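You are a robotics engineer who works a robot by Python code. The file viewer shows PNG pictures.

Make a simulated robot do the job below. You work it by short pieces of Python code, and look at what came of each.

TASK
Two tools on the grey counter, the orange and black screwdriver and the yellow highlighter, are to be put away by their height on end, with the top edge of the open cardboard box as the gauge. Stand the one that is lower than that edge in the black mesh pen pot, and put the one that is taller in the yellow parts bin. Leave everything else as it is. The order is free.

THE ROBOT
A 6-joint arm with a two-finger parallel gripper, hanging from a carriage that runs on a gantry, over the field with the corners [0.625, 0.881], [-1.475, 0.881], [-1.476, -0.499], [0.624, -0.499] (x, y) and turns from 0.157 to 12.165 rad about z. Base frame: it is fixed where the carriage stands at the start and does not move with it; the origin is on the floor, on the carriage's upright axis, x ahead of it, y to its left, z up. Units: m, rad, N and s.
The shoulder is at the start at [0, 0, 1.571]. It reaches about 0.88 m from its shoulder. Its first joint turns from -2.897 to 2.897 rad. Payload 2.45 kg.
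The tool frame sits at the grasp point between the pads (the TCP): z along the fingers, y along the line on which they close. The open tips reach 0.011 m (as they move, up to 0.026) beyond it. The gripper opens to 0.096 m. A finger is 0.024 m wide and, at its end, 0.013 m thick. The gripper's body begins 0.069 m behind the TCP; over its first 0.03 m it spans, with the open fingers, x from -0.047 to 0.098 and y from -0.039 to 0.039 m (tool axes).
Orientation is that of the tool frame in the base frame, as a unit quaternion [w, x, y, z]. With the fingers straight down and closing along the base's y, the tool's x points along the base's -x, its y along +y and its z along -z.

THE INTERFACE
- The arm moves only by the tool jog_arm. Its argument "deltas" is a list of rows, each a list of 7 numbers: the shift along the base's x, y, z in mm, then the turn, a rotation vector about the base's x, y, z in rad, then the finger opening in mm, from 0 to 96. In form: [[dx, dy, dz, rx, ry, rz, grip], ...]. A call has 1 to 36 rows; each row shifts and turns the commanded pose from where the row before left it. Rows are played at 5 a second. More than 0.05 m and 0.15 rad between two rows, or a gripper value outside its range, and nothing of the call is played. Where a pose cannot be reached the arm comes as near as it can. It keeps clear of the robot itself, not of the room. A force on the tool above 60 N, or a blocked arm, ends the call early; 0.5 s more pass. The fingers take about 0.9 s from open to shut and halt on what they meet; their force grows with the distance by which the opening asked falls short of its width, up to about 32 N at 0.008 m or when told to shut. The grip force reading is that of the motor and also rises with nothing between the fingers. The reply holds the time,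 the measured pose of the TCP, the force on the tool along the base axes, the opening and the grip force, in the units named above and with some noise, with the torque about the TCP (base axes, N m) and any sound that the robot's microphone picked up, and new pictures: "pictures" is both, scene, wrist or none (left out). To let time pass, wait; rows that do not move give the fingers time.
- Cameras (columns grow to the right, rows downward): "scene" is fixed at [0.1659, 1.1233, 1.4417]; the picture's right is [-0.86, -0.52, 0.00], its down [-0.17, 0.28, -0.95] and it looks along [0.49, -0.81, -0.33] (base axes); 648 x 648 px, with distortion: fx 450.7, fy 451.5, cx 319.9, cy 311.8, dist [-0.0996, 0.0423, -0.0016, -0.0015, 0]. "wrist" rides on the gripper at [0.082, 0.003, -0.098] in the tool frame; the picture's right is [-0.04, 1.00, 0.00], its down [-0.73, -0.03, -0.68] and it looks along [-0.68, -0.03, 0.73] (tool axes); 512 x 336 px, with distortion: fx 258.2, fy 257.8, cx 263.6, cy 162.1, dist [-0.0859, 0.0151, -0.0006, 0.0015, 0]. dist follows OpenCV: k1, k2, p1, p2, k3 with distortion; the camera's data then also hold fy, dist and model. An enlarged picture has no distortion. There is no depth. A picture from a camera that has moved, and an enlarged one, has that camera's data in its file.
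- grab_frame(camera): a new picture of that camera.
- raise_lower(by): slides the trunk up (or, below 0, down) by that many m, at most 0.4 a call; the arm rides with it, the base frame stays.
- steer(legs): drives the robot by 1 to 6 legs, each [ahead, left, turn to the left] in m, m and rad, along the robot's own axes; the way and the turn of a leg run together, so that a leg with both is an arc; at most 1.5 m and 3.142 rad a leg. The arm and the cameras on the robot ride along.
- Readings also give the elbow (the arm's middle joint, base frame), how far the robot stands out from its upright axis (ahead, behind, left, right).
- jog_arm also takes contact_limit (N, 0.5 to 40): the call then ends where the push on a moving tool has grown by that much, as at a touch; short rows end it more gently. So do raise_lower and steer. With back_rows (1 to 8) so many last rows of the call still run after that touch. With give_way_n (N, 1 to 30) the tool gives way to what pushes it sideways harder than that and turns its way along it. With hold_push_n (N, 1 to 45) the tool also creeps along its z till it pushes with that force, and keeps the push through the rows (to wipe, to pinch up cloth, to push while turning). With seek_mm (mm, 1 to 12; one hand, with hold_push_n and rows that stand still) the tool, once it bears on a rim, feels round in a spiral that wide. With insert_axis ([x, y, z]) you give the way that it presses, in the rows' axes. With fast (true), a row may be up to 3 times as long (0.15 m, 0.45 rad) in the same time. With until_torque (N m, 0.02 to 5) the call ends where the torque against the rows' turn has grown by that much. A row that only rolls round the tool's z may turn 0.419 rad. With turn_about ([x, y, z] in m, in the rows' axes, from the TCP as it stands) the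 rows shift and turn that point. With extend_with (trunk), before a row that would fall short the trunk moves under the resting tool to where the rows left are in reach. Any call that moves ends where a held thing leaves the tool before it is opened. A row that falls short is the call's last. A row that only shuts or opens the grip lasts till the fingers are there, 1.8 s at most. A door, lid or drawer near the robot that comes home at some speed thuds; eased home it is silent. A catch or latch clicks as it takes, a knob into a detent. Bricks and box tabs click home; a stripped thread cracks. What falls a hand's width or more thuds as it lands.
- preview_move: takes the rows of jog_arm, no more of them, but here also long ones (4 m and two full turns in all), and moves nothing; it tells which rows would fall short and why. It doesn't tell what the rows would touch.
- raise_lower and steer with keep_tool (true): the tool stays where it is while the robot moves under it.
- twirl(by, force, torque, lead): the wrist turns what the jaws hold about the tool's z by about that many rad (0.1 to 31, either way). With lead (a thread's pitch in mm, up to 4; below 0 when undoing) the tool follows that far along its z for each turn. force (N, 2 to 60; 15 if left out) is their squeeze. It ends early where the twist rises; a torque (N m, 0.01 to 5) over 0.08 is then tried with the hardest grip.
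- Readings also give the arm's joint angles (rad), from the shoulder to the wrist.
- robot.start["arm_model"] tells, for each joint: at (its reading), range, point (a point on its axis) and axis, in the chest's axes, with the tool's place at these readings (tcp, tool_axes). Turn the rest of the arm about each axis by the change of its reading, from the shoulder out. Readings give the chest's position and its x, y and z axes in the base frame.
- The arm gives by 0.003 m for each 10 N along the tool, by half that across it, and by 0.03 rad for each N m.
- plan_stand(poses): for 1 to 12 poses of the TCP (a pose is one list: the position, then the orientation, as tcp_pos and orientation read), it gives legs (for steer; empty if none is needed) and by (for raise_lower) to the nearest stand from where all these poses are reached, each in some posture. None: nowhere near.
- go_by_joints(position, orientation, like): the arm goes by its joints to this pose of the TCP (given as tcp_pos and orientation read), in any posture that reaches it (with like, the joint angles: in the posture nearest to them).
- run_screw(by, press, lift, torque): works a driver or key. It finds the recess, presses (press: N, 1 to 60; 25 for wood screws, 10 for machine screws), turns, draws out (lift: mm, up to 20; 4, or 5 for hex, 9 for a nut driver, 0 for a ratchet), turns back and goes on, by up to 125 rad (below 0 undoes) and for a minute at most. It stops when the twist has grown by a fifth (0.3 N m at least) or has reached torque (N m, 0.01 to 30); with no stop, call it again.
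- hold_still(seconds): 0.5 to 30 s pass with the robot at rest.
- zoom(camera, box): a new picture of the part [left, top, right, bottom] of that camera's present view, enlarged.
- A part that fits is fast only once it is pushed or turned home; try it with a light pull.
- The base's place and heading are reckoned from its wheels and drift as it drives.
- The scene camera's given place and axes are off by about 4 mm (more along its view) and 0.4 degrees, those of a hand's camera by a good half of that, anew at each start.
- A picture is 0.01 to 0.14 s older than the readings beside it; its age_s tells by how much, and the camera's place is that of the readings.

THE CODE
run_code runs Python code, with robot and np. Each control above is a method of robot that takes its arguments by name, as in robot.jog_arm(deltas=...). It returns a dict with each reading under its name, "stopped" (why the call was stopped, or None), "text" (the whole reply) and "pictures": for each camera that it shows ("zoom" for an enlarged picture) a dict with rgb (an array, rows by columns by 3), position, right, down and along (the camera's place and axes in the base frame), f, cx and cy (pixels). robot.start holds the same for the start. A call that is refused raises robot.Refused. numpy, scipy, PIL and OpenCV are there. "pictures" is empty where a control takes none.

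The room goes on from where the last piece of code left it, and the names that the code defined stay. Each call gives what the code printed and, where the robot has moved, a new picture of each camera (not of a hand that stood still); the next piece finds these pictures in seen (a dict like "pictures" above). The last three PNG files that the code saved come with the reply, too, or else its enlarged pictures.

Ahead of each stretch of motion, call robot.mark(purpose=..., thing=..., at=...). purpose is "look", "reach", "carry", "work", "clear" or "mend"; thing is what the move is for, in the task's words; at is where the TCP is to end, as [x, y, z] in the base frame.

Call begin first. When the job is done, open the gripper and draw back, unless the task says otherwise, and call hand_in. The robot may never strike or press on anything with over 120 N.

Request:
begin()

```text
The code runs in /workdir/runs/start0.
t: 0.0
tcp_pos: [0.2942, -0.2645, 1.0008]
orientation: [0.0, 0.0, 1.0, 0.0]
force: [-0.2, -0.3, -0.4]
moment: [0.0, -0.03, 0.02]
grip_width: 0.096
gripper_force: 0.1
joint angles: [0.731, 0.154, 0.0, 1.518, 0.0, -1.672, -0.731]
elbow: [0.0682, -0.0618, 1.2282]
trunk travel left (down, up): [-0.525, 0.077]
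robot x, y, heading: [0.0003, 0.0001, 0.003]
stands out: [0.348, 0.097, 0.112, 0.334]
chest position: [-0.0005, 0.0008, 1.5703]
chest axes: [[1.0, 0.0, 0.0], [0.0, 1.0, 0.0], [0.0, 0.0, 1.0]]
at 0 s; pictures: scene, wrist
```

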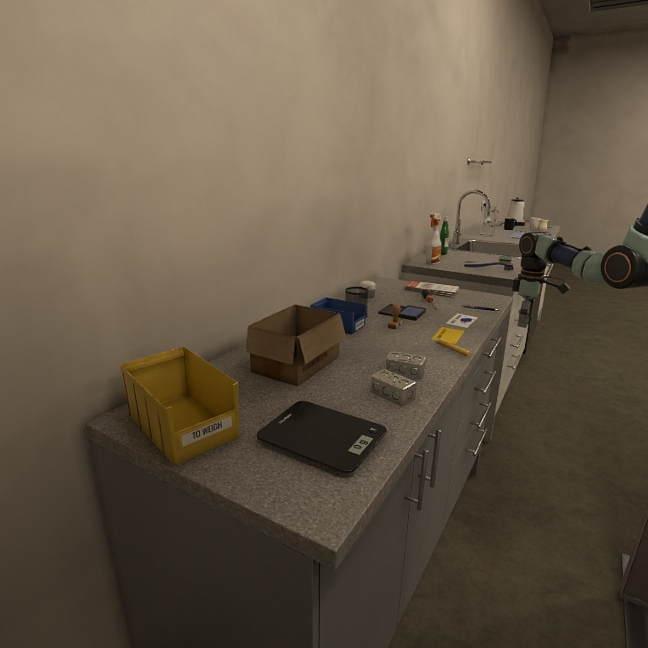

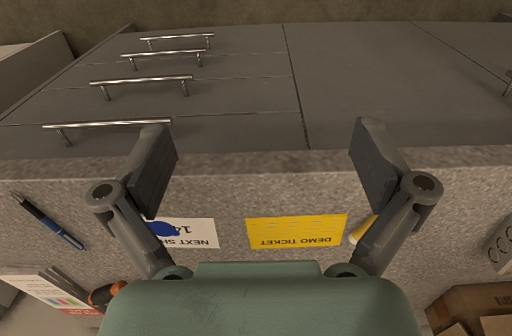

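```python
import json
s=robot.start
for k,v in s.items():
    if k not in('pictures',): print(k, v)
for c,p in s['pictures'].items():
    print(c,{k:v for k,v in p.items() if k!='rgb'})
from PIL import Image
Z={}
def zoom(cam,box,name):
    r=robot.zoom(camera=cam,box=box)
    p=r['pictures']['zoom']
    Z[name]=p
    Image.fromarray(p['rgb']).save(name+'.png')
    print(name,p['rgb'].shape,{k:v for k,v in p.items() if k!='rgb'})
    return p
zoom('scene',[330,250,510,430],'z1');
zoom('scene',[235,280,355,400],'z2');
zoom('scene',[385,260,493,368],'z3');
```

```text
stopped None
text t: 0.0
tcp_pos: [0.2942, -0.2645, 1.0008]
orientation: [0.0, 0.0, 1.0, 0.0]
force: [-0.2, -0.3, -0.4]
moment: [0.0, -0.03, 0.02]
grip_width: 0.096
gripper_force: 0.1
joint angles: [0.731, 0.154, 0.0, 1.518, 0.0, -1.672, -0.731]
elbow: [0.0682, -0.0618, 1.2282]
trunk travel left (down, up): [-0.525, 0.077]
robot x, y, heading: [0.0003, 0.0001, 0.003]
stands out: [0.348, 0.097, 0.112, 0.334]
chest position: [-0.0005, 0.0008, 1.5703]
chest axes: [[1.0, 0.0, 0.0], [0.0, 1.0, 0.0], [0.0, 0.0, 1.0]]
t 0.0
tcp_pos [0.2942, -0.2645, 1.0008]
orientation [0.0, 0.0, 1.0, 0.0]
force [-0.2, -0.3, -0.4]
moment [0.0, -0.03, 0.02]
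grip_width 0.096
gripper_force 0.1
joint angles [0.731, 0.154, 0.0, 1.518, 0.0, -1.672, -0.731]
elbow [0.0682, -0.0618, 1.2282]
trunk travel left (down, up) [-0.525, 0.077]
robot x, y, heading [0.0003, 0.0001, 0.003]
stands out [0.348, 0.097, 0.112, 0.334]
chest position [-0.0005, 0.0008, 1.5703]
chest axes [[1.0, 0.0, 0.0], [0.0, 1.0, 0.0], [0.0, 0.0, 1.0]]
arm_model {'at': [0.73199, 0.15289, 0.0, 1.51879, 0.0, -1.67168, -0.73199], 'range': [[-2.86234, 2.86234], [-1.15192, 2.16421], [0.0, 0.0], [0.03491, 2.56563], [-2.86234, 2.86234], [-2.00713, 0.95993], [-3.00197, 3.00197]], 'point': [[0.0, 0.0, 0.1009], [0.0, 0.0, 0.0], [0.012, -0.0108, -0.1049], [0.0669, -0.0601, -0.3443], [0.1416, -0.1273, -0.3708], [0.2946, -0.2647, -0.35], [0.2946, -0.2647, -0.42]], 'axis': [[0.0, 0.0, -1.0], [-0.6684, -0.7438, 0.0], [0.0, 0.0, 0.0], [-0.6684, -0.7438, 0.0], [0.7401, -0.665, 0.1006], [-0.6684, -0.7438, 0.0001], [0.0, 0.0, -1.0]], 'slides': [False, False, False, False, False, False, False], 'tcp': [0.2946, -0.2647, -0.5716], 'tool_axes': [[-1.0, 0.0, 0.0], [0.0, 1.0, 0.0], [0.0, 0.0, -1.0]]}
scene {'position': array([0.1659, 1.1233, 1.4417]), 'right': array([-0.8553, -0.5181,  0.    ]), 'down': array([-0.1685,  0.2781, -0.9456]), 'along': array([ 0.4899, -0.8088, -0.3252]), 'f': 450.7, 'cx': 319.9, 'cy': 311.8, 'fy': 451.5, 'dist': array([-0.0996,  0.0423, -0.0016, -0.0015,  0.    ]), 'model': 'radial', 'age_s': 0.037}
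wrist {'position': array([ 0.2129, -0.2605,  1.0972]), 'right': array([4.020e-02, 9.992e-01, 8.000e-04]), 'down': array([ 0.7336, -0.03  ,  0.6788]), 'along': array([ 0.6783, -0.0268, -0.7343]), 'f': 258.2, 'cx': 263.6, 'cy': 162.1, 'fy': 257.8, 'dist': array([-0.0859,  0.0151, -0.0006,  0.0015,  0.    ]), 'model': 'radial', 'age_s': 0.05}
z1 (648, 648, 3) {'position': array([0.1659, 1.1233, 1.4417]), 'right': array([-0.8553, -0.5181,  0.    ]), 'down': array([-0.1685,  0.2781, -0.9456]), 'along': array([ 0.4899, -0.8088, -0.3252]), 'f': 1578.3, 'cx': -35.5, 'cy': 221.4, 'age_s': 0.037}
z2 (648, 648, 3) {'position': array([0.1659, 1.1233, 1.4417]), 'right': array([-0.8553, -0.5181,  0.    ]), 'down': array([-0.1685,  0.2781, -0.9456]), 'along': array([ 0.4899, -0.8088, -0.3252]), 'f': 2417.8, 'cx': 458.5, 'cy': 171.3, 'age_s': 0.037}
z3 (648, 648, 3) {'position': array([0.1659, 1.1233, 1.4417]), 'right': array([-0.8553, -0.5181,  0.    ]), 'down': array([-0.1685,  0.2781, -0.9456]), 'along': array([ 0.4899, -0.8088, -0.3252]), 'f': 2632.6, 'cx': -381.7, 'cy': 310.0, 'age_s': 0.037}
at 0 s; pictures: z1.png, z2.png, z3.png
```

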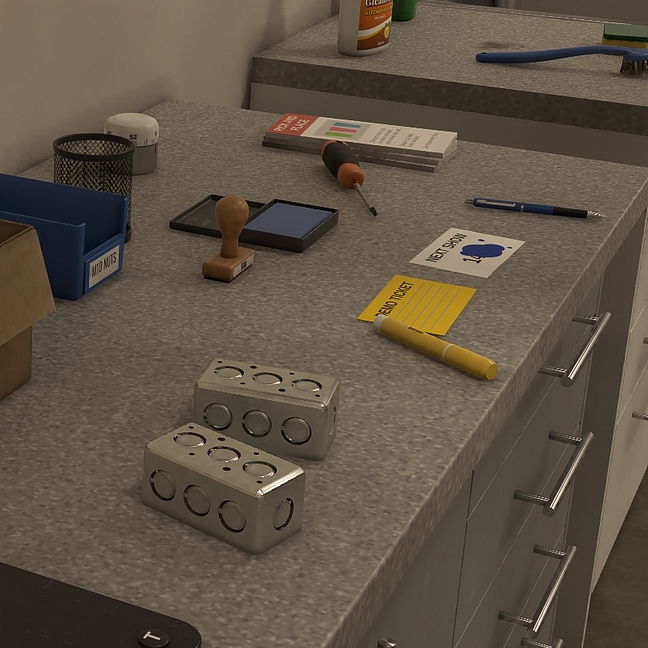

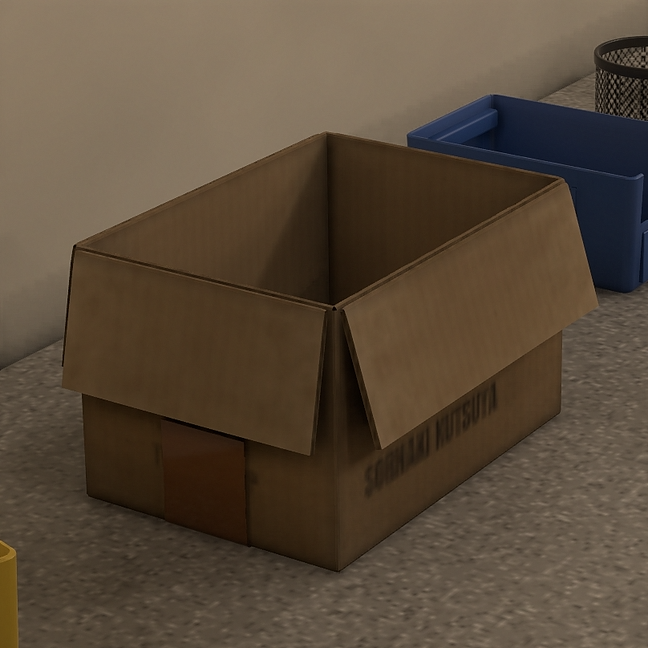

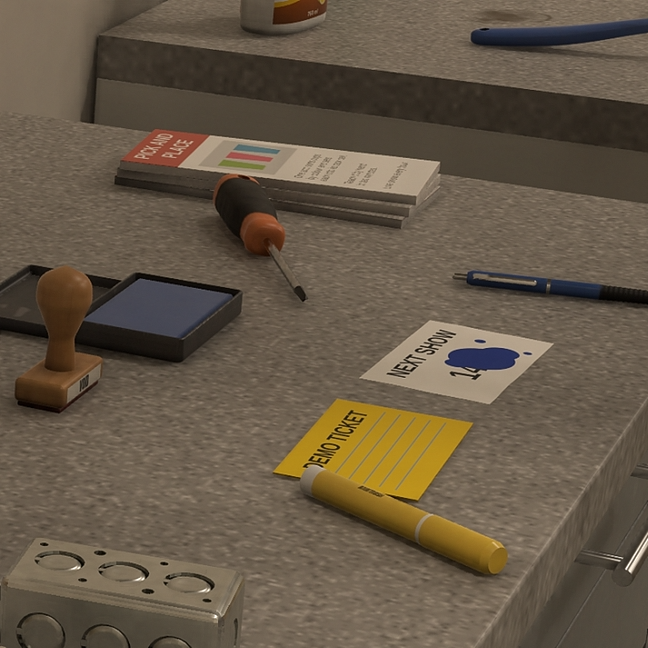

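```python
zoom('wrist',[230,180,390,285],'w1');
zoom('wrist',[0,170,250,334],'w2');
zoom('scene',[110,335,250,475],'z4');
```

```text
w1 (333, 512, 3) {'position': array([ 0.2129, -0.2605,  1.0972]), 'right': array([4.020e-02, 9.992e-01, 8.000e-04]), 'down': array([ 0.7336, -0.03  ,  0.6788]), 'along': array([ 0.6783, -0.0268, -0.7343]), 'f': 780.3, 'cx': 109.5, 'cy': -54.6, 'age_s': 0.05}
w2 (333, 512, 3) {'position': array([ 0.2129, -0.2605,  1.0972]), 'right': array([4.020e-02, 9.992e-01, 8.000e-04]), 'down': array([ 0.7336, -0.03  ,  0.6788]), 'along': array([ 0.6783, -0.0268, -0.7343]), 'f': 460.7, 'cx': 534.0, 'cy': -14.3, 'age_s': 0.05}
z4 (648, 648, 3) {'position': array([0.1659, 1.1233, 1.4417]), 'right': array([-0.8553, -0.5181,  0.    ]), 'down': array([-0.1685,  0.2781, -0.9456]), 'along': array([ 0.4899, -0.8088, -0.3252]), 'f': 1997.0, 'cx': 958.4, 'cy': -100.6, 'age_s': 0.037}
at 0 s; pictures: w1.png, w2.png, z4.png
```

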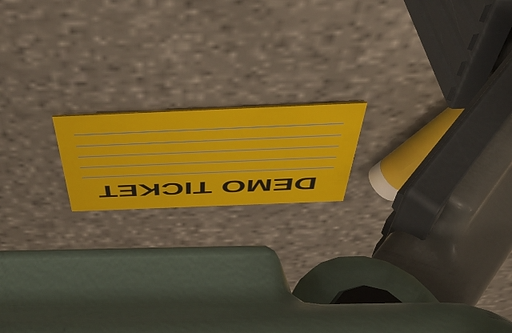

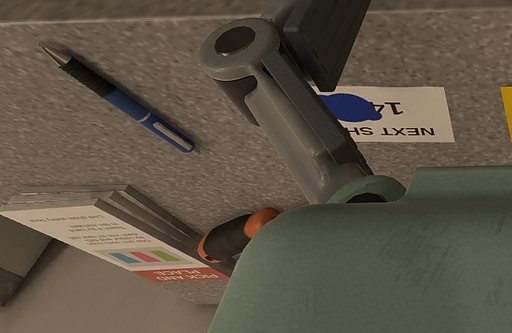

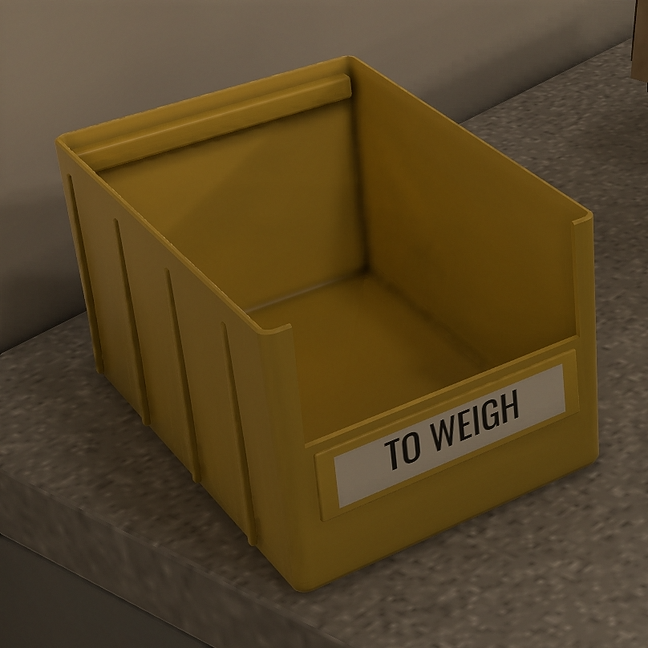

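```python
import cv2
np.set_printoptions(precision=4,suppress=True)
def ray(p,uv):
    u,v=uv
    if 'dist' in p and p.get('dist') is not None:
        K=np.array([[p['f'],0,p['cx']],[0,p.get('fy',p['f']),p['cy']],[0,0,1]])
        x,y=cv2.undistortPointsIter(np.array([[[u,v]]],float),K,np.array(p['dist'],float),None,None,(3,100,1e-9))[0,0]
    else:
        x=(u-p['cx'])/p['f'];y=(v-p['cy'])/p.get('fy',p['f'])
    d=np.array(p['along'])+x*np.array(p['right'])+y*np.array(p['down'])
    return np.array(p['position'],float),d/np.linalg.norm(d)
def onz(p,uv,z):
    o,d=ray(p,uv);return o+d*(z-o[2])/d[2]
def tri(*obs):
    A=np.zeros((3,3));b=np.zeros(3);rs=[ray(*o) for o in obs]
    for o,d in rs:
        M=np.eye(3)-np.outer(d,d);A+=M;b+=M@o
    X=np.linalg.solve(A,b)
    return X,[round(float(np.linalg.norm(np.cross(X-o,d))),4) for o,d in rs]
def proj(p,X):
    X=np.atleast_2d(X)-np.array(p['position'])
    c=np.stack([X@p['right'],X@p['down'],X@p['along']],1)
    K=np.array([[p['f'],0,p['cx']],[0,p.get('fy',p['f']),p['cy']],[0,0,1]])
    d=np.array(p['dist'],float) if p.get('dist') is not None else np.zeros(5)
    return cv2.projectPoints(c,np.zeros(3),np.zeros(3),K,d)[0][:,0]
for a,b in [((337,399),(72,211)),((473,423),(52,116.5)),((418,500),(367,103)),((273,472),(343,201))]:
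    print(tri((Z['z3'],a),(Z['w1'],b)))
for a,b in [((360,378),(455,142)),((490,403),(444,87)),((453,276),(199,153))]:
    print(tri((Z['z3'],a),(Z['w2'],b)))
```

```text
(array([ 0.5448, -0.29  ,  0.9105]), [0.0057, 0.0057])
(array([ 0.4697, -0.2926,  0.9103]), [0.0059, 0.0059])
(array([ 0.4668, -0.1684,  0.9096]), [0.0059, 0.0059])
(array([ 0.5421, -0.1658,  0.9099]), [0.0056, 0.0056])
(array([ 0.5444, -0.3349,  0.9092]), [0.0058, 0.0058])
(array([ 0.4695, -0.3307,  0.9097]), [0.0058, 0.0058])
(array([ 0.5425, -0.5358,  0.9154]), [0.0054, 0.0054])
at 0 s; pictures: none, as the robot has not moved
```

```python
for H in (0.90,0.91):
    print('H',H)
    z2=Z['z2']
    for b,t in [((338,572),(335,308)),((87,495),(77,246)),((561,412),(564,179))]:
        B=onz(z2,b,H);o,d=ray(z2,t)
        s_=((B-o)[:2]@d[:2])/(d[:2]@d[:2]);T=o+s_*d
        print('box',B,T,T[2]-H)
    z3=Z['z3']
    a=onz(z3,(307,479),H+.009);b=onz(z3,(498,559),H+.009);print('hl',a,b,np.linalg.norm(a-b))
    a=onz(z3,(229,186),H+.015);b=onz(z3,(304,300),H+.004);print('sd',a,b,np.linalg.norm(a-b))
    z4=Z['z4']
    for b,t in [((303,592),(265,332)),((598,458),(592,213)),((100,373),(58,138))]:
        B=onz(z4,b,H);o,d=ray(z4,t)
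        s_=((B-o)[:2]@d[:2])/(d[:2]@d[:2]);T=o+s_*d
        print('bin',B,T,T[2]-H)
zoom('scene',[330,270,390,330],'z5');
zoom('scene',[405,275,455,325],'z6');
zoom('scene',[425,320,480,375],'z7');
```

```text
H 0.9
box [0.7331 0.295  0.9   ] [0.7324 0.2945 1.0323] 0.13234015968634594
box [0.8838 0.2937 0.9   ] [0.8825 0.2925 1.0319] 0.13185972042898741
box [0.7302 0.0859 0.9   ] [0.7305 0.086  1.0318] 0.13177783224178585
hl [ 0.5184 -0.1556  0.909 ] [ 0.4076 -0.1044  0.909 ] 0.12198985137547162
sd [ 0.7278 -0.6447  0.915 ] [ 0.6136 -0.4563  0.904 ] 0.2205475734442761
bin [0.7565 0.6735 0.9   ] [0.7576 0.6749 1.0238] 0.1237551341037143
bin [0.7144 0.5377 0.9   ] [0.711  0.5345 1.0255] 0.1254765658359166
bin [0.9719 0.6105 0.9   ] [0.9729 0.612  1.0283] 0.12831619678388095
H 0.91
box [0.7226 0.3103 0.91  ] [0.722  0.3098 1.0399] 0.12989710707998914
box [0.8706 0.309  0.91  ] [0.8692 0.3078 1.0394] 0.12942553692466785
box [0.7198 0.105  0.91  ] [0.7201 0.1052 1.0393] 0.12934516042635702
hl [ 0.5117 -0.1316  0.919 ] [ 0.4031 -0.0814  0.919 ] 0.11969982225259819
sd [ 0.7172 -0.6111  0.925 ] [ 0.6053 -0.4269  0.914 ] 0.21575685010053872
bin [0.7456 0.6818 0.91  ] [0.7467 0.6832 1.0315] 0.12147056452454275
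bin [0.7043 0.5485 0.91  ] [0.7009 0.5454 1.0332] 0.1231602179342014
bin [0.9571 0.62   0.91  ] [0.958  0.6214 1.0359] 0.12594742815209437
z5 (648, 648, 3) {'position': array([0.1659, 1.1233, 1.4417]), 'right': array([-0.8553, -0.5181,  0.    ]), 'down': array([-0.1685,  0.2781, -0.9456]), 'along': array([ 0.4899, -0.8088, -0.3252]), 'f': 4850.0, 'cx': -109.1, 'cy': 450.7, 'age_s': 0.037}
z6 (648, 648, 3) {'position': array([0.1659, 1.1233, 1.4417]), 'right': array([-0.8553, -0.5181,  0.    ]), 'down': array([-0.1685,  0.2781, -0.9456]), 'along': array([ 0.4899, -0.8088, -0.3252]), 'f': 5717.8, 'cx': -1084.6, 'cy': 474.0, 'age_s': 0.037}
z7 (648, 648, 3) {'position': array([0.1659, 1.1233, 1.4417]), 'right': array([-0.8553, -0.5181,  0.    ]), 'down': array([-0.1685,  0.2781, -0.9456]), 'along': array([ 0.4899, -0.8088, -0.3252]), 'f': 5132.5, 'cx': -1205.3, 'cy': -88.4, 'age_s': 0.037}
at 0 s; pictures: z5.png, z6.png, z7.png
```

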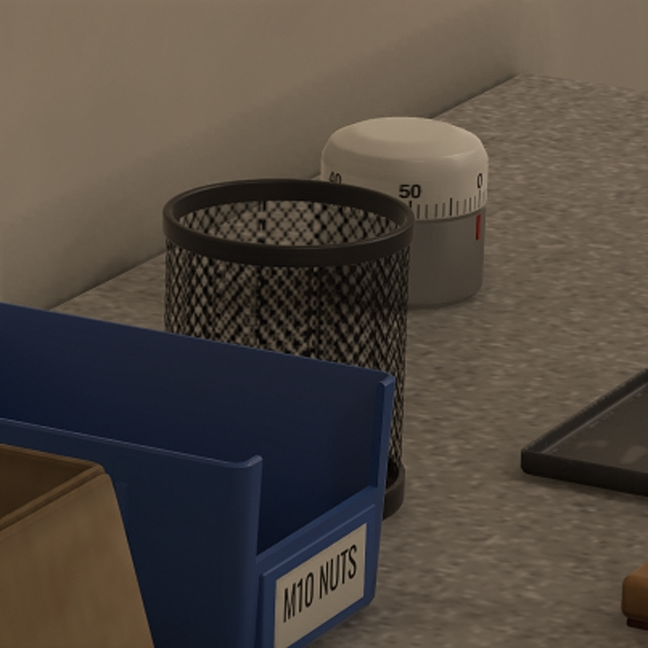

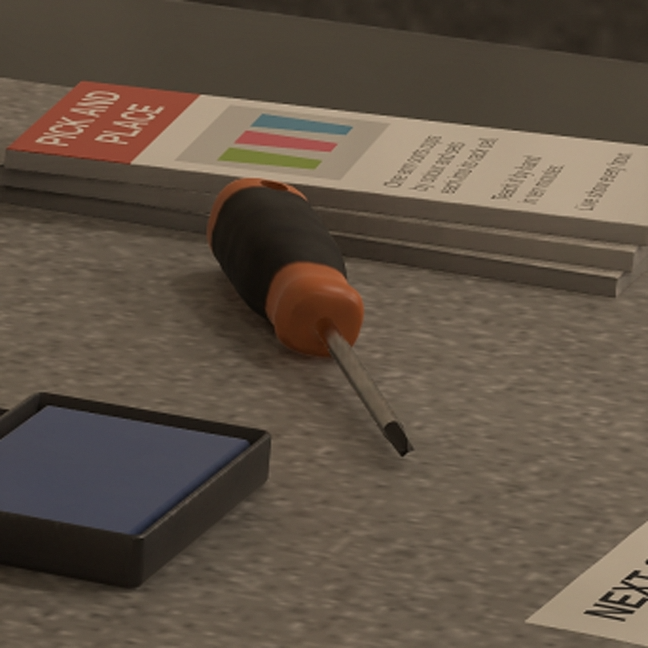

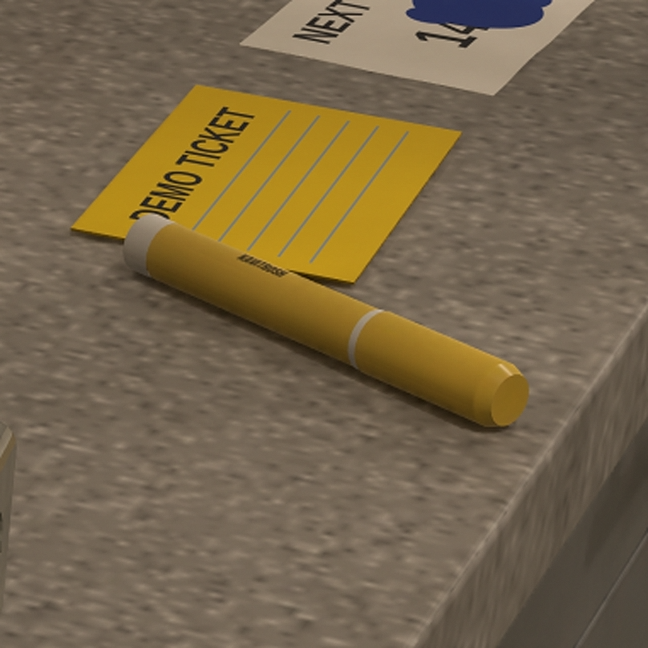

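```python
from scipy.spatial.transform import Rotation as Rot, Slerp
from scipy.optimize import least_squares
S0=robot.start['pictures']['scene'];W0=robot.start['pictures']['wrist']
cor=[('z7',(195,85),'w1',(72,211),0),('z7',(462,131),'w1',(52,116.5),0),('z7',(355,281),'w1',(367,103),0),('z7',(71,229),'w1',(343,201),0),
('z3',(360,378),'w2',(455,142),0),('z3',(490,403),'w2',(444,87),0),('z3',(453,276),'w2',(199,153),0.005),('z1',(606,216),'w2',(39,43),0.005)]
def adj(p,x):
    q=dict(p);R=Rot.from_rotvec(x[:3]).as_matrix()
    for k in('right','down','along'):q[k]=R@p[k]
    q['position']=p['position']+x[3:6];return q
def res(x):
    r=[]
    for a,ua,b,ub,h in cor:
        X=onz(Z[b],ub,x[6]+h);o,d=ray(adj(Z[a],x),ua)
        r+=list(np.cross(X-o,d)/0.0007)
    return np.r_[r,x[:3]/0.006,x[3:6]/0.004]
sol=least_squares(res,np.r_[np.zeros(6),0.91]);xs=sol.x;print(xs,sol.cost,np.sqrt(np.diag(np.linalg.inv(sol.jac.T@sol.jac))))
H=xs[6]
A={k:adj(v,xs) for k,v in Z.items() if k[0]=='z'};A['s']=adj(S0,xs)
def vert(p,b,t,H):
    B=onz(p,b,H);o,d=ray(p,t);s_=((B-o)[:2]@d[:2])/(d[:2]@d[:2]);T=o+s_*d;return B,T,round(T[2]-H,4)
print('stamp',vert(A['z3'],(59,397),(66,266),H))
print('pot right side',vert(A['z5'],(404,497),(414,213),H))
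print('timer',vert(A['z5'],(402,283),(404,135),H))
print('bluebin',vert(A['z5'],(372,604),(392,378),H))
print('inkpad',[onz(A['z1'],u,H) for u in[(170,229),(301,252),(339,220),(212,201)]])
print('hl',onz(A['z7'],(137,241),H+.0085),onz(A['z7'],(510,400),H+.0085))
print('sd',onz(A['z6'],(252,213),H+.015),onz(A['z6'],(330,332),H+.013),onz(A['z6'],(408,453),H+.008))
print('wall',onz(A['z5'],(520,75),H),onz(A['z5'],(60,303),H),onz(A['z4'],(0,355),H))
print('edge',onz(A['s'],(335,552),H),onz(A['s'],(512,297),H))
for b,t in [((303,592),(265,332)),((598,458),(592,213)),((100,373),(58,138))]: print('bin',vert(A['z4'],b,t,H))
for b,t in [((338,572),(335,308)),((87,495),(77,246)),((561,412),(564,179))]: print('box',vert(A['z2'],b,t,H))
print('jbox',vert(A['z1'],(322,461),(326,404),H),vert(A['z1'],(193,438),(195,382),H))
```

```text
[-0.0044 -0.0061  0.0002  0.0072  0.0005 -0.0013  0.9116] 13.584094902140121 [0.0016 0.0034 0.0015 0.003  0.0039 0.0031 0.0009]
stamp (array([ 0.6913, -0.2156,  0.9116]), array([ 0.6913, -0.2156,  0.9904]), np.float64(0.0787))
pot right side (array([ 0.8178, -0.2662,  0.9116]), array([ 0.8176, -0.2663,  1.0096]), np.float64(0.098))
timer (array([ 0.926 , -0.4912,  0.9116]), array([ 0.9269, -0.4908,  0.9698]), np.float64(0.0582))
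bluebin (array([ 0.7823, -0.1686,  0.9116]), array([ 0.7787, -0.1703,  0.9859]), np.float64(0.0742))
inkpad [array([ 0.7938, -0.3079,  0.9116]), array([ 0.6531, -0.3094,  0.9116]), array([ 0.6532, -0.4255,  0.9116]), array([ 0.7934, -0.4181,  0.9116])]
hl [ 0.5259 -0.1459  0.9201] [ 0.4152 -0.0913  0.9201]
sd [ 0.7305 -0.6324  0.9266] [ 0.669  -0.5238  0.9246] [ 0.6171 -0.4361  0.9196]
wall [ 1.0206 -0.8105  0.9116] [ 1.0251 -0.4019  0.9116] [1.0306 0.6294 0.9116]
edge [0.4084 0.6959 0.9116] [ 0.4035 -0.7899  0.9116]
bin (array([0.7589, 0.678 , 0.9116]), array([0.7599, 0.6793, 1.0332]), np.float64(0.1215))
bin (array([0.7177, 0.5436, 0.9116]), array([0.7142, 0.5404, 1.035 ]), np.float64(0.1233))
bin (array([0.9737, 0.6144, 0.9116]), array([0.9746, 0.6159, 1.0382]), np.float64(0.1265))
box (array([0.7374, 0.3024, 0.9116]), array([0.7365, 0.3017, 1.0422]), np.float64(0.1305))
box (array([0.8877, 0.2996, 0.9116]), array([0.8862, 0.2983, 1.0419]), np.float64(0.1303))
box (array([0.7356, 0.0938, 0.9116]), array([0.7355, 0.0937, 1.0419]), np.float64(0.1302))
jbox (array([0.4854, 0.1125, 0.9116]), array([0.4856, 0.1126, 0.9569]), np.float64(0.0452)) (array([0.5802, 0.1261, 0.9116]), array([0.5807, 0.1263, 0.9572]), np.float64(0.0456))
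at 0 s; pictures: none, as the robot has not moved
```

```python
AM=robot.start['arm_model']
at=np.array(AM['at']);rng=np.array(AM['range']);PT=np.array(AM['point']);AX=np.array(AM['axis'])
idx=[0,1,3,4,5,6]
def fk(q,full=False):
    R=np.eye(3);t=np.zeros(3);pts=[]
    for i in range(7):
        pts.append(R@PT[i]+t)
        if i==2: continue
        Ri=Rot.from_rotvec(AX[i]/np.linalg.norm(AX[i])*(q[i]-at[i])).as_matrix()
        t=t+R@(PT[i]-Ri@PT[i]);R=R@Ri
    p=R@np.array(AM['tcp'])+t;Rt=R@np.array(AM['tool_axes']).T
    return (p,Rt,np.array(pts)) if full else (p,Rt)
def ik(p,R,chest,q0,head=0):
    Rc=Rot.from_euler('z',head).as_matrix()
    p=Rc.T@(np.array(p)-chest);R=Rc.T@R
    def f(x):
        q=np.zeros(7);q[idx]=x;a,b=fk(q)
        return np.r_[a-p,0.2*Rot.from_matrix(b@R.T).as_rotvec()]
    s=least_squares(f,np.clip(np.array(q0)[idx],rng[idx,0]+1e-4,rng[idx,1]-1e-4),bounds=(rng[idx,0],rng[idx,1]),max_nfev=40)
    q=np.zeros(7);q[idx]=s.x;return q,np.linalg.norm(s.fun)
R0=np.diag([-1.,1,-1])
def ori(yaw,tilt):
    # tilt>0: fingers point ahead (along yaw), tilt<0: back
    return Rot.from_euler('z',yaw,degrees=True).as_matrix()@Rot.from_euler('y',-tilt,degrees=True).as_matrix()@R0
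def quat(R):
    x,y,z,w=Rot.from_matrix(R).as_quat();return [w,x,y,z]
def q2R(q): return Rot.from_quat([q[1],q[2],q[3],q[0]]).as_matrix()
poses={'pre':((0.56,-0.163,1.0),ori(-26,-40)),'hl':((0.525,-0.146,0.94),ori(-26,-40)),'potup':((0.84,-0.26,1.16),ori(35,50)),'pot':((0.84,-0.26,1.03),ori(35,50)),'sdup':((0.70,-0.58,1.08),ori(-60,0)),'sd':((0.70,-0.58,0.938),ori(-60,0))}
for ch in [(0.36,-0.15,1.57),(0.40,-0.15,1.57),(0.40,-0.25,1.57),(0.45,-0.2,1.57),(0.45,-0.3,1.57),(0.4,-0.3,1.57),(0.42,-0.25,1.62)]:
    print(ch);q=at.copy()
    for k,(p,R) in poses.items():
        q,e=ik(p,R,np.array(ch),q);print('  ',k,q.round(2),round(e,4))
print(robot.plan_stand(poses=[list(p)+quat(R) for p,R in poses.values()])['text'])
```

```text
(0.36, -0.15, 1.57)
   pre [ 0.22 -0.08  0.    1.58  0.18 -2.01  0.29] 0.0484
   hl [ 0.2  -0.07  0.    1.41  0.18 -2.01  0.28] 0.0023
   potup [ 0.55  0.19  0.    1.74  0.78 -1.51 -1.03] 0.0
   pot [ 0.55  0.18  0.    1.33  0.85 -1.22 -1.35] 0.0
   sdup [ 0.9   0.65  0.    1.02 -0.   -1.67  0.15] 0.0
   sd [ 0.9   0.81  0.    0.22 -0.   -0.98  0.15] 0.0172
(0.4, -0.15, 1.57)
   pre [ 0.24 -0.21  0.    1.72  0.16 -2.01  0.26] 0.0483
   hl [ 0.23 -0.18  0.    1.52  0.16 -2.01  0.25] 0.0026
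   potup [ 0.6   0.1   0.    1.86  0.8  -1.57 -1.05] 0.0
   pot [ 0.6   0.08  0.    1.46  0.85 -1.28 -1.36] 0.0
   sdup [ 0.96  0.56  0.    1.17 -0.   -1.73  0.09] 0.0
   sd [ 0.96  0.8   0.    0.22 -0.   -1.01  0.09] 0.0029
(0.4, -0.25, 1.57)
   pre [-0.1  -0.19  0.    1.71  0.4  -2.01  0.66] 0.0262
   hl [-0.16 -0.19  0.    1.53  0.41 -1.91  0.64] 0.0
   potup [ 0.34 -0.03  0.    2.01  0.68 -1.42 -0.86] 0.0
   pot [ 0.34 -0.06  0.    1.61  0.78 -1.1  -1.16] 0.0
   sdup [ 0.83  0.32  0.    1.56 -0.   -1.88  0.21] 0.0
   sd [ 0.83  0.34  0.    1.05 -0.   -1.39  0.21] 0.0
(0.45, -0.2, 1.57)
   pre [ 0.08 -0.36  0.    1.85  0.27 -2.01  0.44] 0.0342
   hl [ 0.04 -0.33  0.    1.64  0.28 -1.95  0.43] 0.0
   potup [ 0.56 -0.09  0.    2.08  0.78 -1.55 -1.01] 0.0
   pot [ 0.56 -0.12  0.    1.68  0.84 -1.26 -1.32] 0.0
   sdup [ 0.99  0.34  0.    1.52 -0.   -1.86  0.06] 0.0
   sd [ 0.99  0.38  0.    1.   -0.   -1.38  0.06] 0.0
(0.45, -0.3, 1.57)
   pre [-0.31 -0.26  0.    1.79  0.51 -2.01  0.87] 0.0031
   hl [-0.42 -0.28  0.    1.6   0.53 -1.78  0.87] 0.0
   potup [ 0.22 -0.2   0.    2.18  0.62 -1.35 -0.77] 0.0
   pot [ 0.22 -0.23  0.    1.77  0.73 -1.01 -1.07] 0.0
   sdup [ 0.84  0.12  0.    1.83 -0.   -1.95  0.21] 0.0
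   sd [ 0.84  0.11  0.    1.37 -0.   -1.48  0.21] 0.0
(0.4, -0.3, 1.57)
   pre [-0.26 -0.14  0.    1.67  0.49 -2.01  0.83] 0.0109
   hl [-0.35 -0.15  0.    1.5   0.5  -1.83  0.81] 0.0
   potup [ 0.19 -0.07  0.    2.05  0.6  -1.34 -0.74] 0.0
   pot [ 0.19 -0.09  0.    1.65  0.71 -0.99 -1.03] 0.0
   sdup [ 0.75  0.22  0.    1.7  -0.   -1.92  0.3 ] 0.0
   sd [ 0.75  0.22  0.    1.23 -0.   -1.45  0.3 ] 0.0
(0.42, -0.25, 1.62)
   pre [-0.09 -0.16  0.    1.54  0.37 -1.97  0.58] 0.0
   hl [-0.18 -0.18  0.    1.34  0.39 -1.74  0.58] 0.0
   potup [ 0.36 -0.11  0.    1.93  0.72 -1.31 -0.98] 0.0
   pot [ 0.36 -0.08  0.    1.46  0.85 -1.   -1.31] 0.0
   sdup [ 0.87  0.26  0.    1.47 -0.   -1.74  0.18] 0.0
   sd [ 0.87  0.37  0.    0.83 -0.   -1.2   0.18] 0.0
legs: [[0.45, -0.375, 0.0]]
by: 0.0
at 0 s; pictures: scene, wrist
```

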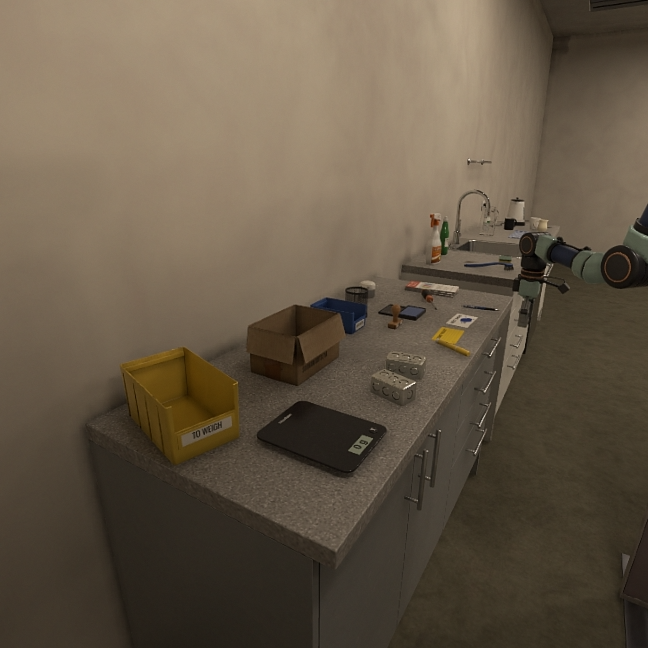

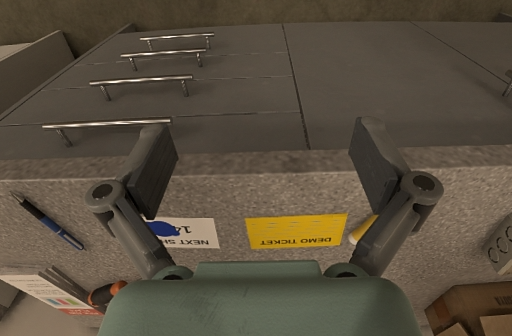

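```python
q=at.copy()
for k,(p,R) in {'look':((0.36,-0.08,1.0),ori(-22,25)),'pre':((0.385,-0.077,0.965),ori(-26,50)),'hl':((0.417,-0.092,0.935),ori(-26,50)),'up':((0.417,-0.092,1.0),ori(-26,50)),'up2':((0.40,-0.03,1.10),ori(-50,5)),'up3':((0.39,0.02,1.17),ori(-75,-40))}.items():
    q,e=ik(p,R,np.array([0,0,1.571]),q);print('  ',k,q.round(2),round(e,4),(fk(q,True)[2][3]+[0,0,1.571]).round(3))
poses={'potup':((0.855,-0.26,1.17),ori(-75,-40)),'pot':((0.855,-0.26,1.035),ori(-75,-40)),'sdup':((0.70,-0.58,1.08),ori(-60,0)),'sd':((0.70,-0.58,0.938),ori(-60,0))}
qq=q.copy()
for ch in [(0.42,-0.25,1.57),(0.45,-0.3,1.57),(0.45,-0.4,1.57),(0.45,-0.3,1.64),(0.42,-0.35,1.64)]:
    print(ch);q=qq.copy()
    for k,(p,R) in poses.items():
        q,e=ik(p,R,np.array(ch),q);print('  ',k,q.round(2),round(e,4))
print(onz(W0,(20,157),H),onz(W0,(500,145),H))
zoom('scene',[500,250,580,330],'g1');zoom('wrist',[300,100,480,220],'g2');
```

```text
look [ 0.16 -0.18  0.    1.82 -0.1  -1.21  0.24] 0.0 [-0.029  0.005  1.216]
   pre [ 0.01 -0.25  0.    1.57 -0.63 -0.59  0.84] 0.0 [-0.053  0.001  1.219]
   hl [ 0.07 -0.13  0.    1.35 -0.67 -0.48  0.87] 0.0 [-0.008  0.001  1.215]
   up [ 0.07 -0.19  0.    1.64 -0.48 -0.67  0.65] 0.0 [-0.032  0.002  1.217]
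   up2 [ 0.04  0.17  0.    1.83 -0.07 -1.94  0.81] 0.0 [ 0.096 -0.004  1.228]
   up3 [ 0.28  0.23  0.    1.72  0.79 -2.01  1.43] 0.0491 [ 0.111 -0.032  1.235]
(0.42, -0.25, 1.57)
   potup [ 0.31  0.41  0.    1.46  0.76 -2.01  1.34] 0.0436
   pot [ 0.3   0.48  0.    0.99  0.6  -1.84  1.06] 0.0
   sdup [ 0.87  0.28  0.    1.61 -0.   -1.89  0.18] 0.0
   sd [ 0.87  0.3   0.    1.12 -0.   -1.42  0.18] 0.0
(0.45, -0.3, 1.57)
   potup [ 0.22  0.28  0.    1.67  0.79 -2.01  1.47] 0.0403
   pot [ 0.22  0.33  0.    1.22  0.64 -1.86  1.18] 0.0
   sdup [ 0.84  0.12  0.    1.83 -0.   -1.95  0.21] 0.0
   sd [ 0.84  0.11  0.    1.37 -0.   -1.48  0.21] 0.0
(0.45, -0.4, 1.57)
   potup [-0.    0.31  0.    1.68  0.78 -2.01  1.67] 0.0102
   pot [-0.01  0.3   0.    1.27  0.68 -1.73  1.37] 0.0
   sdup [ 0.62 -0.06  0.    2.04 -0.   -1.98  0.42] 0.0
   sd [ 0.62 -0.08  0.    1.59 -0.   -1.51  0.42] 0.0
(0.45, -0.3, 1.64)
   potup [ 0.22  0.32  0.    1.45  0.69 -2.01  1.32] 0.0046
   pot [ 0.22  0.4   0.    0.87  0.61 -1.63  1.02] 0.0
   sdup [ 0.84  0.09  0.    1.63 -0.   -1.72  0.21] 0.0
   sd [ 0.84  0.19  0.    1.03 -0.   -1.22  0.21] 0.0
(0.42, -0.35, 1.64)
   potup [ 0.1   0.39  0.    1.34  0.7  -1.93  1.4 ] 0.0
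   pot [ 0.1   0.51  0.    0.69  0.65 -1.51  1.06] 0.0
   sdup [ 0.69  0.06  0.    1.68 -0.   -1.73  0.36] 0.0
   sd [ 0.69  0.15  0.    1.08 -0.   -1.23  0.36] 0.0
[ 0.3669 -0.5202  0.9116] [ 0.3711 -0.0342  0.9116]
g1 (648, 648, 3) {'position': array([0.1659, 1.1233, 1.4417]), 'right': array([-0.8553, -0.5181,  0.    ]), 'down': array([-0.1685,  0.2781, -0.9456]), 'along': array([ 0.4899, -0.8088, -0.3252]), 'f': 3398.5, 'cx': -1381.9, 'cy': 491.8, 'age_s': 0.037}
g2 (333, 512, 3) {'position': array([ 0.2129, -0.2605,  1.0972]), 'right': array([0.0402, 0.9992, 0.0008]), 'down': array([ 0.7336, -0.03  ,  0.6788]), 'along': array([ 0.6783, -0.0268, -0.7343]), 'f': 672.1, 'cx': -90.7, 'cy': 171.8, 'age_s': 0.05}
at 0 s; pictures: g1.png, g2.png
```

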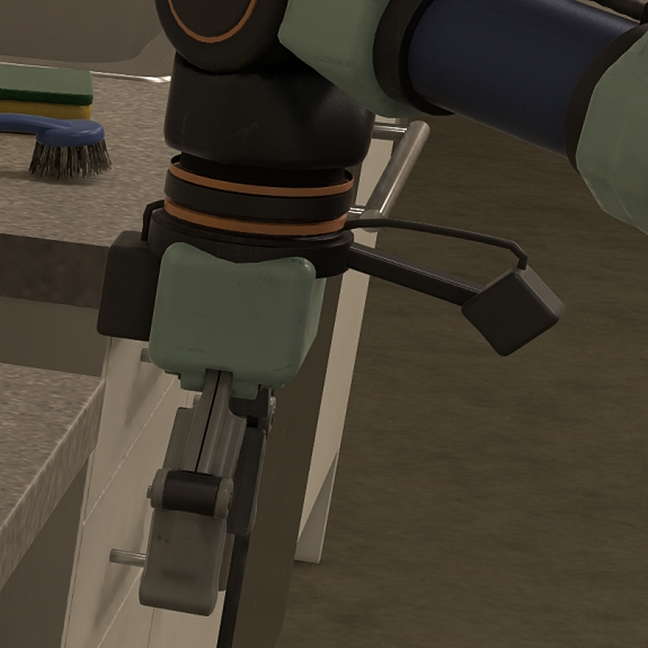

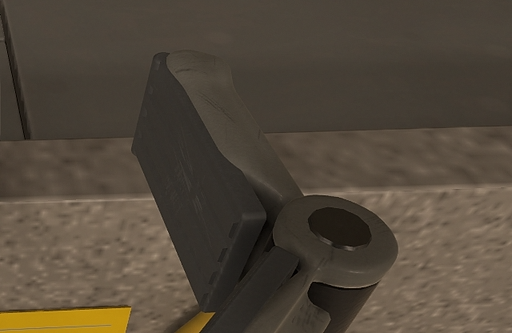

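```python
from scipy.interpolate import PchipInterpolator, CubicSpline
from scipy.spatial.transform import RotationSpline
cur={'p':np.array(robot.start['tcp_pos']),'R':q2R(robot.start['orientation']),'g':96.}
last=robot.start
def sync(r):
    global last;last=r
    cur['p']=np.array(r['tcp_pos']);cur['R']=q2R(r['orientation'])
def plan(wps,step=0.03,astep=0.11,ease=True,n=None):
    P=np.array([cur['p']]+[w[0] for w in wps],float);Rs=Rot.from_matrix([cur['R']]+[w[1] for w in wps]);G=[cur['g']]+[w[2] for w in wps]
    d=[max(np.linalg.norm(P[i+1]-P[i])/step,(Rs[i+1]*Rs[i].inv()).magnitude()/astep,0.3) for i in range(len(wps))]
    T=np.r_[0,np.cumsum(d)]
    n=n or int(np.ceil(T[-1]+(1.6 if ease else 0)))
    w=np.ones(n)
    if ease and n>=5: w[0]=w[-1]=0.4;w[1]=w[-2]=0.8
    ts=np.clip(np.r_[0,np.cumsum(w)]/w.sum()*T[-1],0,T[-1])
    pp=PchipInterpolator(T,P)(ts);rr=Slerp(T,Rs)(ts);gg=np.interp(ts,T,G)
    rows=[list((pp[i+1]-pp[i])*1000)+list((rr[i+1]*rr[i].inv()).as_rotvec())+[float(gg[i+1])] for i in range(n)]
    return [[float(x) for x in r] for r in rows],pp,rr
def go(wps,step=0.03,astep=0.11,ease=True,n=None,**kw):
    global last
    rows,pp,rr=plan(wps,step,astep,ease,n)
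    r=robot.jog_arm(deltas=rows,**kw);last=r
    cur['g']=wps[-1][2]
    if r['stopped']: sync(r)
    else: cur['p']=pp[-1];cur['R']=rr[-1].as_matrix()
    print(r['text']);print('stopped',r['stopped'],'rows',len(rows),'err',np.array(r['tcp_pos'])-pp[-1],(Rot.from_matrix(q2R(r['orientation']))*rr[-1].inv()).as_rotvec())
    return r
wp=[((0.380,-0.075,0.985),ori(-26,35),50)]
print(robot.preview_move(deltas=plan(wp)[0])['text'])
robot.mark(purpose='reach',thing='yellow highlighter',at=[0.417,-0.092,0.938])
r=go(wp)
zoom('wrist',[150,40,380,190],'w3');
```

```text
every row is in reach
t: 2.2
tcp_pos: [0.379, -0.0751, 0.986]
orientation: [0.291, 0.217, 0.929, -0.068]
force: [-0.5, -0.2, -0.6]
moment: [0.02, 0.0, -0.01]
grip_width: 0.0501
gripper_force: 0.2
joint angles: [0.073, -0.201, 0.0, 1.728, -0.264, -0.97, 0.473]
elbow: [-0.0362, 0.0037, 1.218]
joints allow a turn about the tool's z of: [2.443, -3.491]
trunk travel left (down, up): [-0.525, 0.077]
robot x, y, heading: [0.0003, 0.0001, 0.003]
stands out: [0.417, 0.094, 0.112, 0.12]
chest position: [-0.0005, 0.0009, 1.5703]
chest axes: [[1.0, 0.0, 0.0], [0.0, 1.0, 0.0001], [0.0, -0.0001, 1.0]]
stopped None rows 9 err [-0.001  -0.0001  0.001 ] [ 0.0016  0.0034 -0.0052]
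w3 (333, 512, 3) {'position': array([ 0.2695, -0.0184,  1.018 ]), 'right': array([0.4718, 0.8814, 0.0238]), 'down': array([ 0.1794, -0.1224,  0.9761]), 'along': array([ 0.8633, -0.4563, -0.2158]), 'f': 553.1, 'cx': 253.4, 'cy': 271.5, 'age_s': 0.041}
at 2 s; pictures: scene, wrist, w3.png
```

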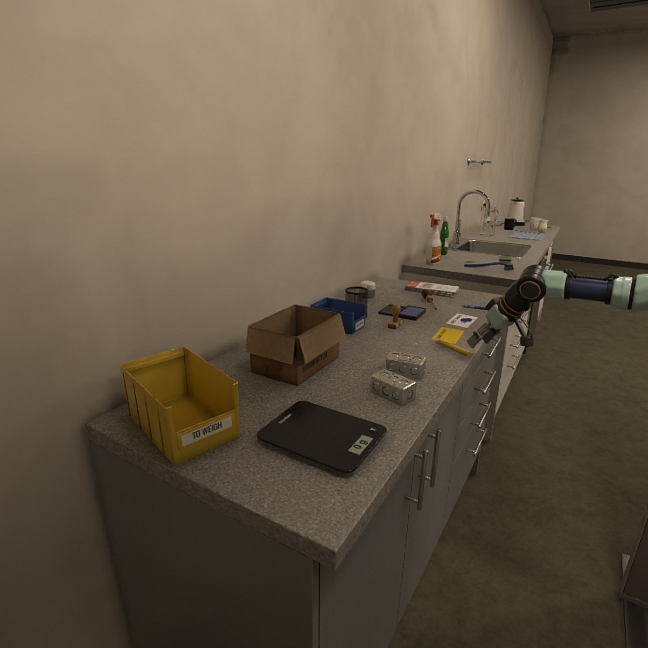

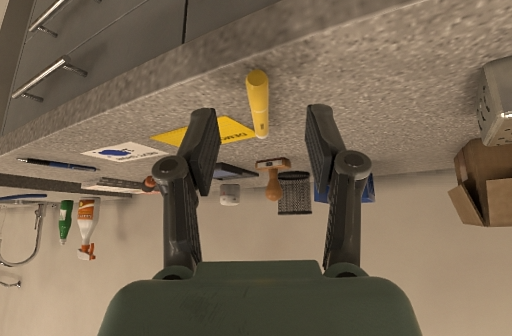

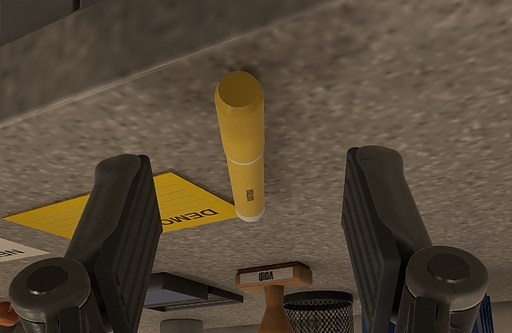

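```python
zoom('wrist',[200,60,330,145],'w4');zoom('wrist',[250,160,345,222],'w5');zoom('wrist',[70,115,260,239],'w6');
print(tri((Z['w3'],(238,89)),(A['z7'],(510,400))))
print(tri((Z['w3'],(3,217)),(A['z7'],(462,131))),tri((Z['w3'],(3,217)),(Z['w1'],(52,116.5))))
print(tri((Z['w3'],(171,172)),(A['z7'],(355,281))),tri((Z['w3'],(171,172)),(Z['w1'],(367,103))))
print(onz(Z['w3'],(238,89),H+.0085),onz(Z['w3'],(250,208),H+.0085))
# finger tip corners in the tool frame
Rm=q2R(last['orientation']);pm=np.array(last['tcp_pos'])
for uv,y in [((148,155),-.025),((163,229),-.025),((349,148),.025),((342,224),.025)]:
    o,d=ray(Z['w3'],uv);o=Rm.T@(o-pm);d=Rm.T@d;print(o+d*(y-o[1])/d[1], o+d*((.011 if uv[1]<200 else -.011)-o[0])/d[0])
```

```text
w4 (333, 512, 3) {'position': array([ 0.2695, -0.0184,  1.018 ]), 'right': array([0.4718, 0.8814, 0.0238]), 'down': array([ 0.1794, -0.1224,  0.9761]), 'along': array([ 0.8633, -0.4563, -0.2158]), 'f': 987.4, 'cx': 250.9, 'cy': 398.3, 'age_s': 0.041}
w5 (333, 512, 3) {'position': array([ 0.2695, -0.0184,  1.018 ]), 'right': array([0.4718, 0.8814, 0.0238]), 'down': array([ 0.1794, -0.1224,  0.9761]), 'along': array([ 0.8633, -0.4563, -0.2158]), 'f': 1366.7, 'cx': 74.3, 'cy': 11.1, 'age_s': 0.041}
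w6 (333, 512, 3) {'position': array([ 0.2695, -0.0184,  1.018 ]), 'right': array([0.4718, 0.8814, 0.0238]), 'down': array([ 0.1794, -0.1224,  0.9761]), 'along': array([ 0.8633, -0.4563, -0.2158]), 'f': 653.4, 'cx': 520.9, 'cy': 125.6, 'age_s': 0.041}
(array([ 0.4173, -0.1007,  0.9167]), [0.0006, 0.0006])
(array([ 0.4774, -0.2957,  0.9117]), [0.0001, 0.0001]) (array([ 0.4764, -0.2942,  0.9125]), [0.0002, 0.0002])
(array([ 0.4739, -0.1703,  0.9114]), [0.0004, 0.0004]) (array([ 0.472 , -0.1689,  0.913 ]), [0.0001, 0.0001])
[ 0.4132 -0.0984  0.9201] [ 0.52   -0.1519  0.9201]
[ 0.016  -0.025   0.0172] [ 0.011  -0.027   0.0257]
[-0.0067 -0.025   0.0179] [-0.011  -0.0263  0.0235]
[0.0056 0.025  0.0348] [0.011  0.0234 0.0256]
[-0.0207  0.025   0.0355] [-0.011   0.0229  0.0231]
at 2 s; pictures: w4.png, w5.png, w6.png
```

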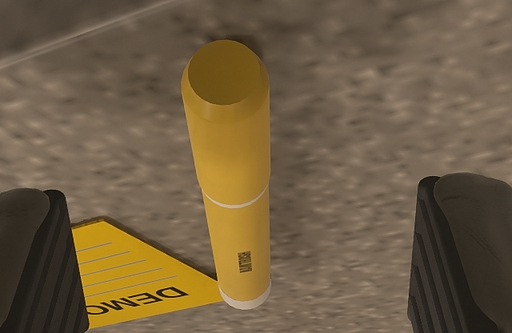

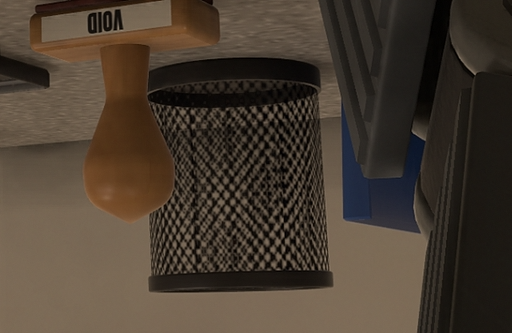

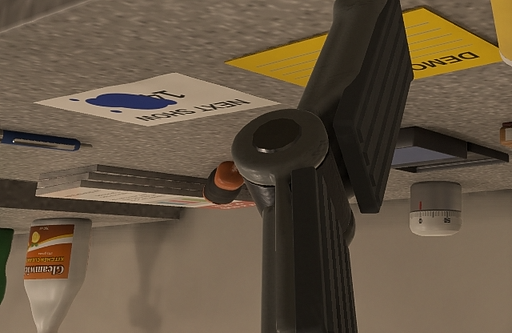

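```python
TOOL={}
for k in('w1','w2','g2'):TOOL[k]=(np.array(robot.start['tcp_pos']),q2R(robot.start['orientation']))
for k in('w3','w4','w5','w6'):TOOL[k]=(pm,Rm)
def cam(k,x):
    if k in TOOL:
        R=TOOL[k][1];return adj(Z[k],np.r_[R@x[6:9],R@x[9:12]])
    return adj(Z[k],x[:6])
OBS={'t1':([('z7',(195,85)),('w1',(72,211))],0.0005),
't2':([('z7',(462,131)),('w1',(52,116.5)),('w3',(3,217)),('w6',(225,62))],0.0005),
't3':([('z7',(355,281)),('w1',(367,103)),('w4',(104,221))],0.0005),
't4':([('z7',(71,229)),('w1',(343,201))],0.0005),
'n1':([('z7',(240,45)),('w2',(455,142)),('w6',(282,103))],0.0005),
'n2':([('z7',(494,95)),('w2',(444,87)),('w6',(175,73))],0.0005),
'n3':([('z3',(554,344)),('w6',(34,102))],0.0005),
'pen':([('z3',(453,276)),('w2',(199,153)),('w6',(92,146))],None),
'cap':([('z7',(510,400)),('w4',(224,72))],None),
'stamp':([('z3',(66,265)),('w5',(130,220))],None),
'pot':([('z5',(289,213)),('w5',(241,287))],None),
'timer':([('z5',(404,133)),('w6',(435,234))],None)}
FING=[('w3',(148,155),1,-.025),('w3',(163,229),-1,-.025),('w3',(349,148),1,.025),('w3',(342,224),-1,.025)]
names=list(OBS)
def res2(x):
    r=[];X=x[15:].reshape(-1,3)
    for n,P in zip(names,X):
        ob,h=OBS[n]
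        for k,uv in ob:
            o,d=ray(cam(k,x),uv);r+=list(np.cross(P-o,d)/0.0006)
        if h is not None:r.append((P[2]-x[12]-h)/0.0005)
    for k,uv,sx,y in FING:
        P=TOOL[k][0]+TOOL[k][1]@np.array([sx*x[13],y,x[14]]);o,d=ray(cam(k,x),uv);r+=list(np.cross(P-o,d)/0.0005)
    return np.r_[r,x[:3]/0.006,x[3:6]/0.004,x[6:9]/0.004,x[9:12]/0.0025,(x[13]-0.0115)/0.001,(x[14]-0.0235)/0.002]
X0=[tri(*[(cam(k,np.r_[xs[:6],np.zeros(9)]),uv) for k,uv in OBS[n][0]])[0] for n in names]
sol=least_squares(res2,np.r_[xs[:6],np.zeros(6),H,.011,.024,np.ravel(X0)]);xb=sol.x
print(xb[:15],sol.cost,np.sqrt(np.diag(np.linalg.inv(sol.jac.T@sol.jac)))[:15])
for n,P in zip(names,xb[15:].reshape(-1,3)):print(n,P)
H=xb[12]
c4=cam('w4',xb)
for h in(.007,.008):print(onz(c4,(224,72),H+h),onz(c4,(235,177),H+h),onz(c4,(245,286),H+h), onz(cam('z7',xb),(137,241),H+h),onz(cam('z7',xb),(510,400),H+h))
P=onz(c4,(226,92),H+.008);print('dia',89/c4['f']*((P-c4['position'])@c4['along']))
```

```text
[-0.0054 -0.0026  0.003   0.0045 -0.0003 -0.0007  0.0005  0.0001 -0.0017
  0.0004  0.0017 -0.0012  0.9128  0.0118  0.0237] 8.397111705983223 [0.002  0.0029 0.0022 0.0032 0.0034 0.0031 0.0021 0.0027 0.0025 0.0007
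 0.0004 0.001  0.0012 0.0003 0.0014]
t1 [ 0.5523 -0.2897  0.9136]
t2 [ 0.4762 -0.2923  0.9136]
t3 [ 0.472  -0.1668  0.9135]
t4 [ 0.5481 -0.1636  0.9134]
n1 [ 0.5517 -0.335   0.9128]
n2 [ 0.4761 -0.3308  0.9131]
n3 [ 0.4688 -0.4531  0.9133]
pen [ 0.5529 -0.5421  0.9175]
cap [ 0.4152 -0.0975  0.919 ]
stamp [ 0.6929 -0.2206  0.9887]
pot [ 0.8514 -0.2431  1.0094]
timer [ 0.9225 -0.4808  0.9735]
[ 0.4146 -0.0971  0.9198] [ 0.4548 -0.1171  0.9198] [ 0.5235 -0.1517  0.9198] [ 0.5256 -0.1486  0.9198] [ 0.4146 -0.095   0.9198]
[ 0.4131 -0.0963  0.9208] [ 0.453  -0.1161  0.9208] [ 0.521  -0.1504  0.9208] [ 0.5249 -0.1462  0.9208] [ 0.4141 -0.0927  0.9208]
dia 0.016997655888575436
at 2 s; pictures: none, as the robot has not moved
```

```python
YH=-26.6;TG=48
uh=np.array([np.cos(np.radians(YH)),np.sin(np.radians(YH)),0])
capP=np.array([0.4148,-0.0972,0.9203])
G=capP+0.007*uh;G[2]=0.9398
r=go([(G+[0,0,0.016]-0.008*uh,ori(YH,TG),42),(G,ori(YH,TG),42)],step=0.012,astep=0.06)
zoom('scene',[430,305,510,385],'g3');zoom('wrist',[170,70,350,190],'w7');
```

```text
t: 4.2
tcp_pos: [0.4199, -0.1029, 0.9393]
orientation: [0.396, 0.212, 0.889, -0.093]
force: [-0.3, 0.2, 0.1]
moment: [0.01, 0.0, 0.0]
grip_width: 0.0418
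gripper_force: 0.1
joint angles: [0.101, -0.113, 0.0, 1.372, -0.559, -0.522, 0.749]
elbow: [-0.0053, 0.0012, 1.2168]
joints allow a turn about the tool's z of: [2.269, -3.665]
trunk travel left (down, up): [-0.525, 0.077]
robot x, y, heading: [0.0003, 0.0001, 0.003]
stands out: [0.459, 0.094, 0.112, 0.144]
chest position: [-0.0005, 0.0008, 1.5703]
chest axes: [[1.0, 0.0, 0.0], [0.0, 1.0, 0.0], [0.0, 0.0, 1.0]]
stopped None rows 8 err [-0.0012 -0.0026 -0.0005] [ 0.0024 -0.0009 -0.0028]
g3 (648, 648, 3) {'position': array([0.1659, 1.1233, 1.4417]), 'right': array([-0.8553, -0.5181,  0.    ]), 'down': array([-0.1685,  0.2781, -0.9456]), 'along': array([ 0.4899, -0.8088, -0.3252]), 'f': 3497.0, 'cx': -860.1, 'cy': 60.0, 'age_s': 0.029}
w7 (333, 512, 3) {'position': array([ 0.3078, -0.0413,  0.943 ]), 'right': array([0.4729, 0.8805, 0.0329]), 'down': array([-0.0287, -0.0219,  0.9994]), 'along': array([ 0.8807, -0.4735,  0.0149]), 'f': 699.9, 'cx': 266.7, 'cy': 255.8, 'age_s': 0.042}
at 4 s; pictures: scene, wrist, g3.png, w7.png
```

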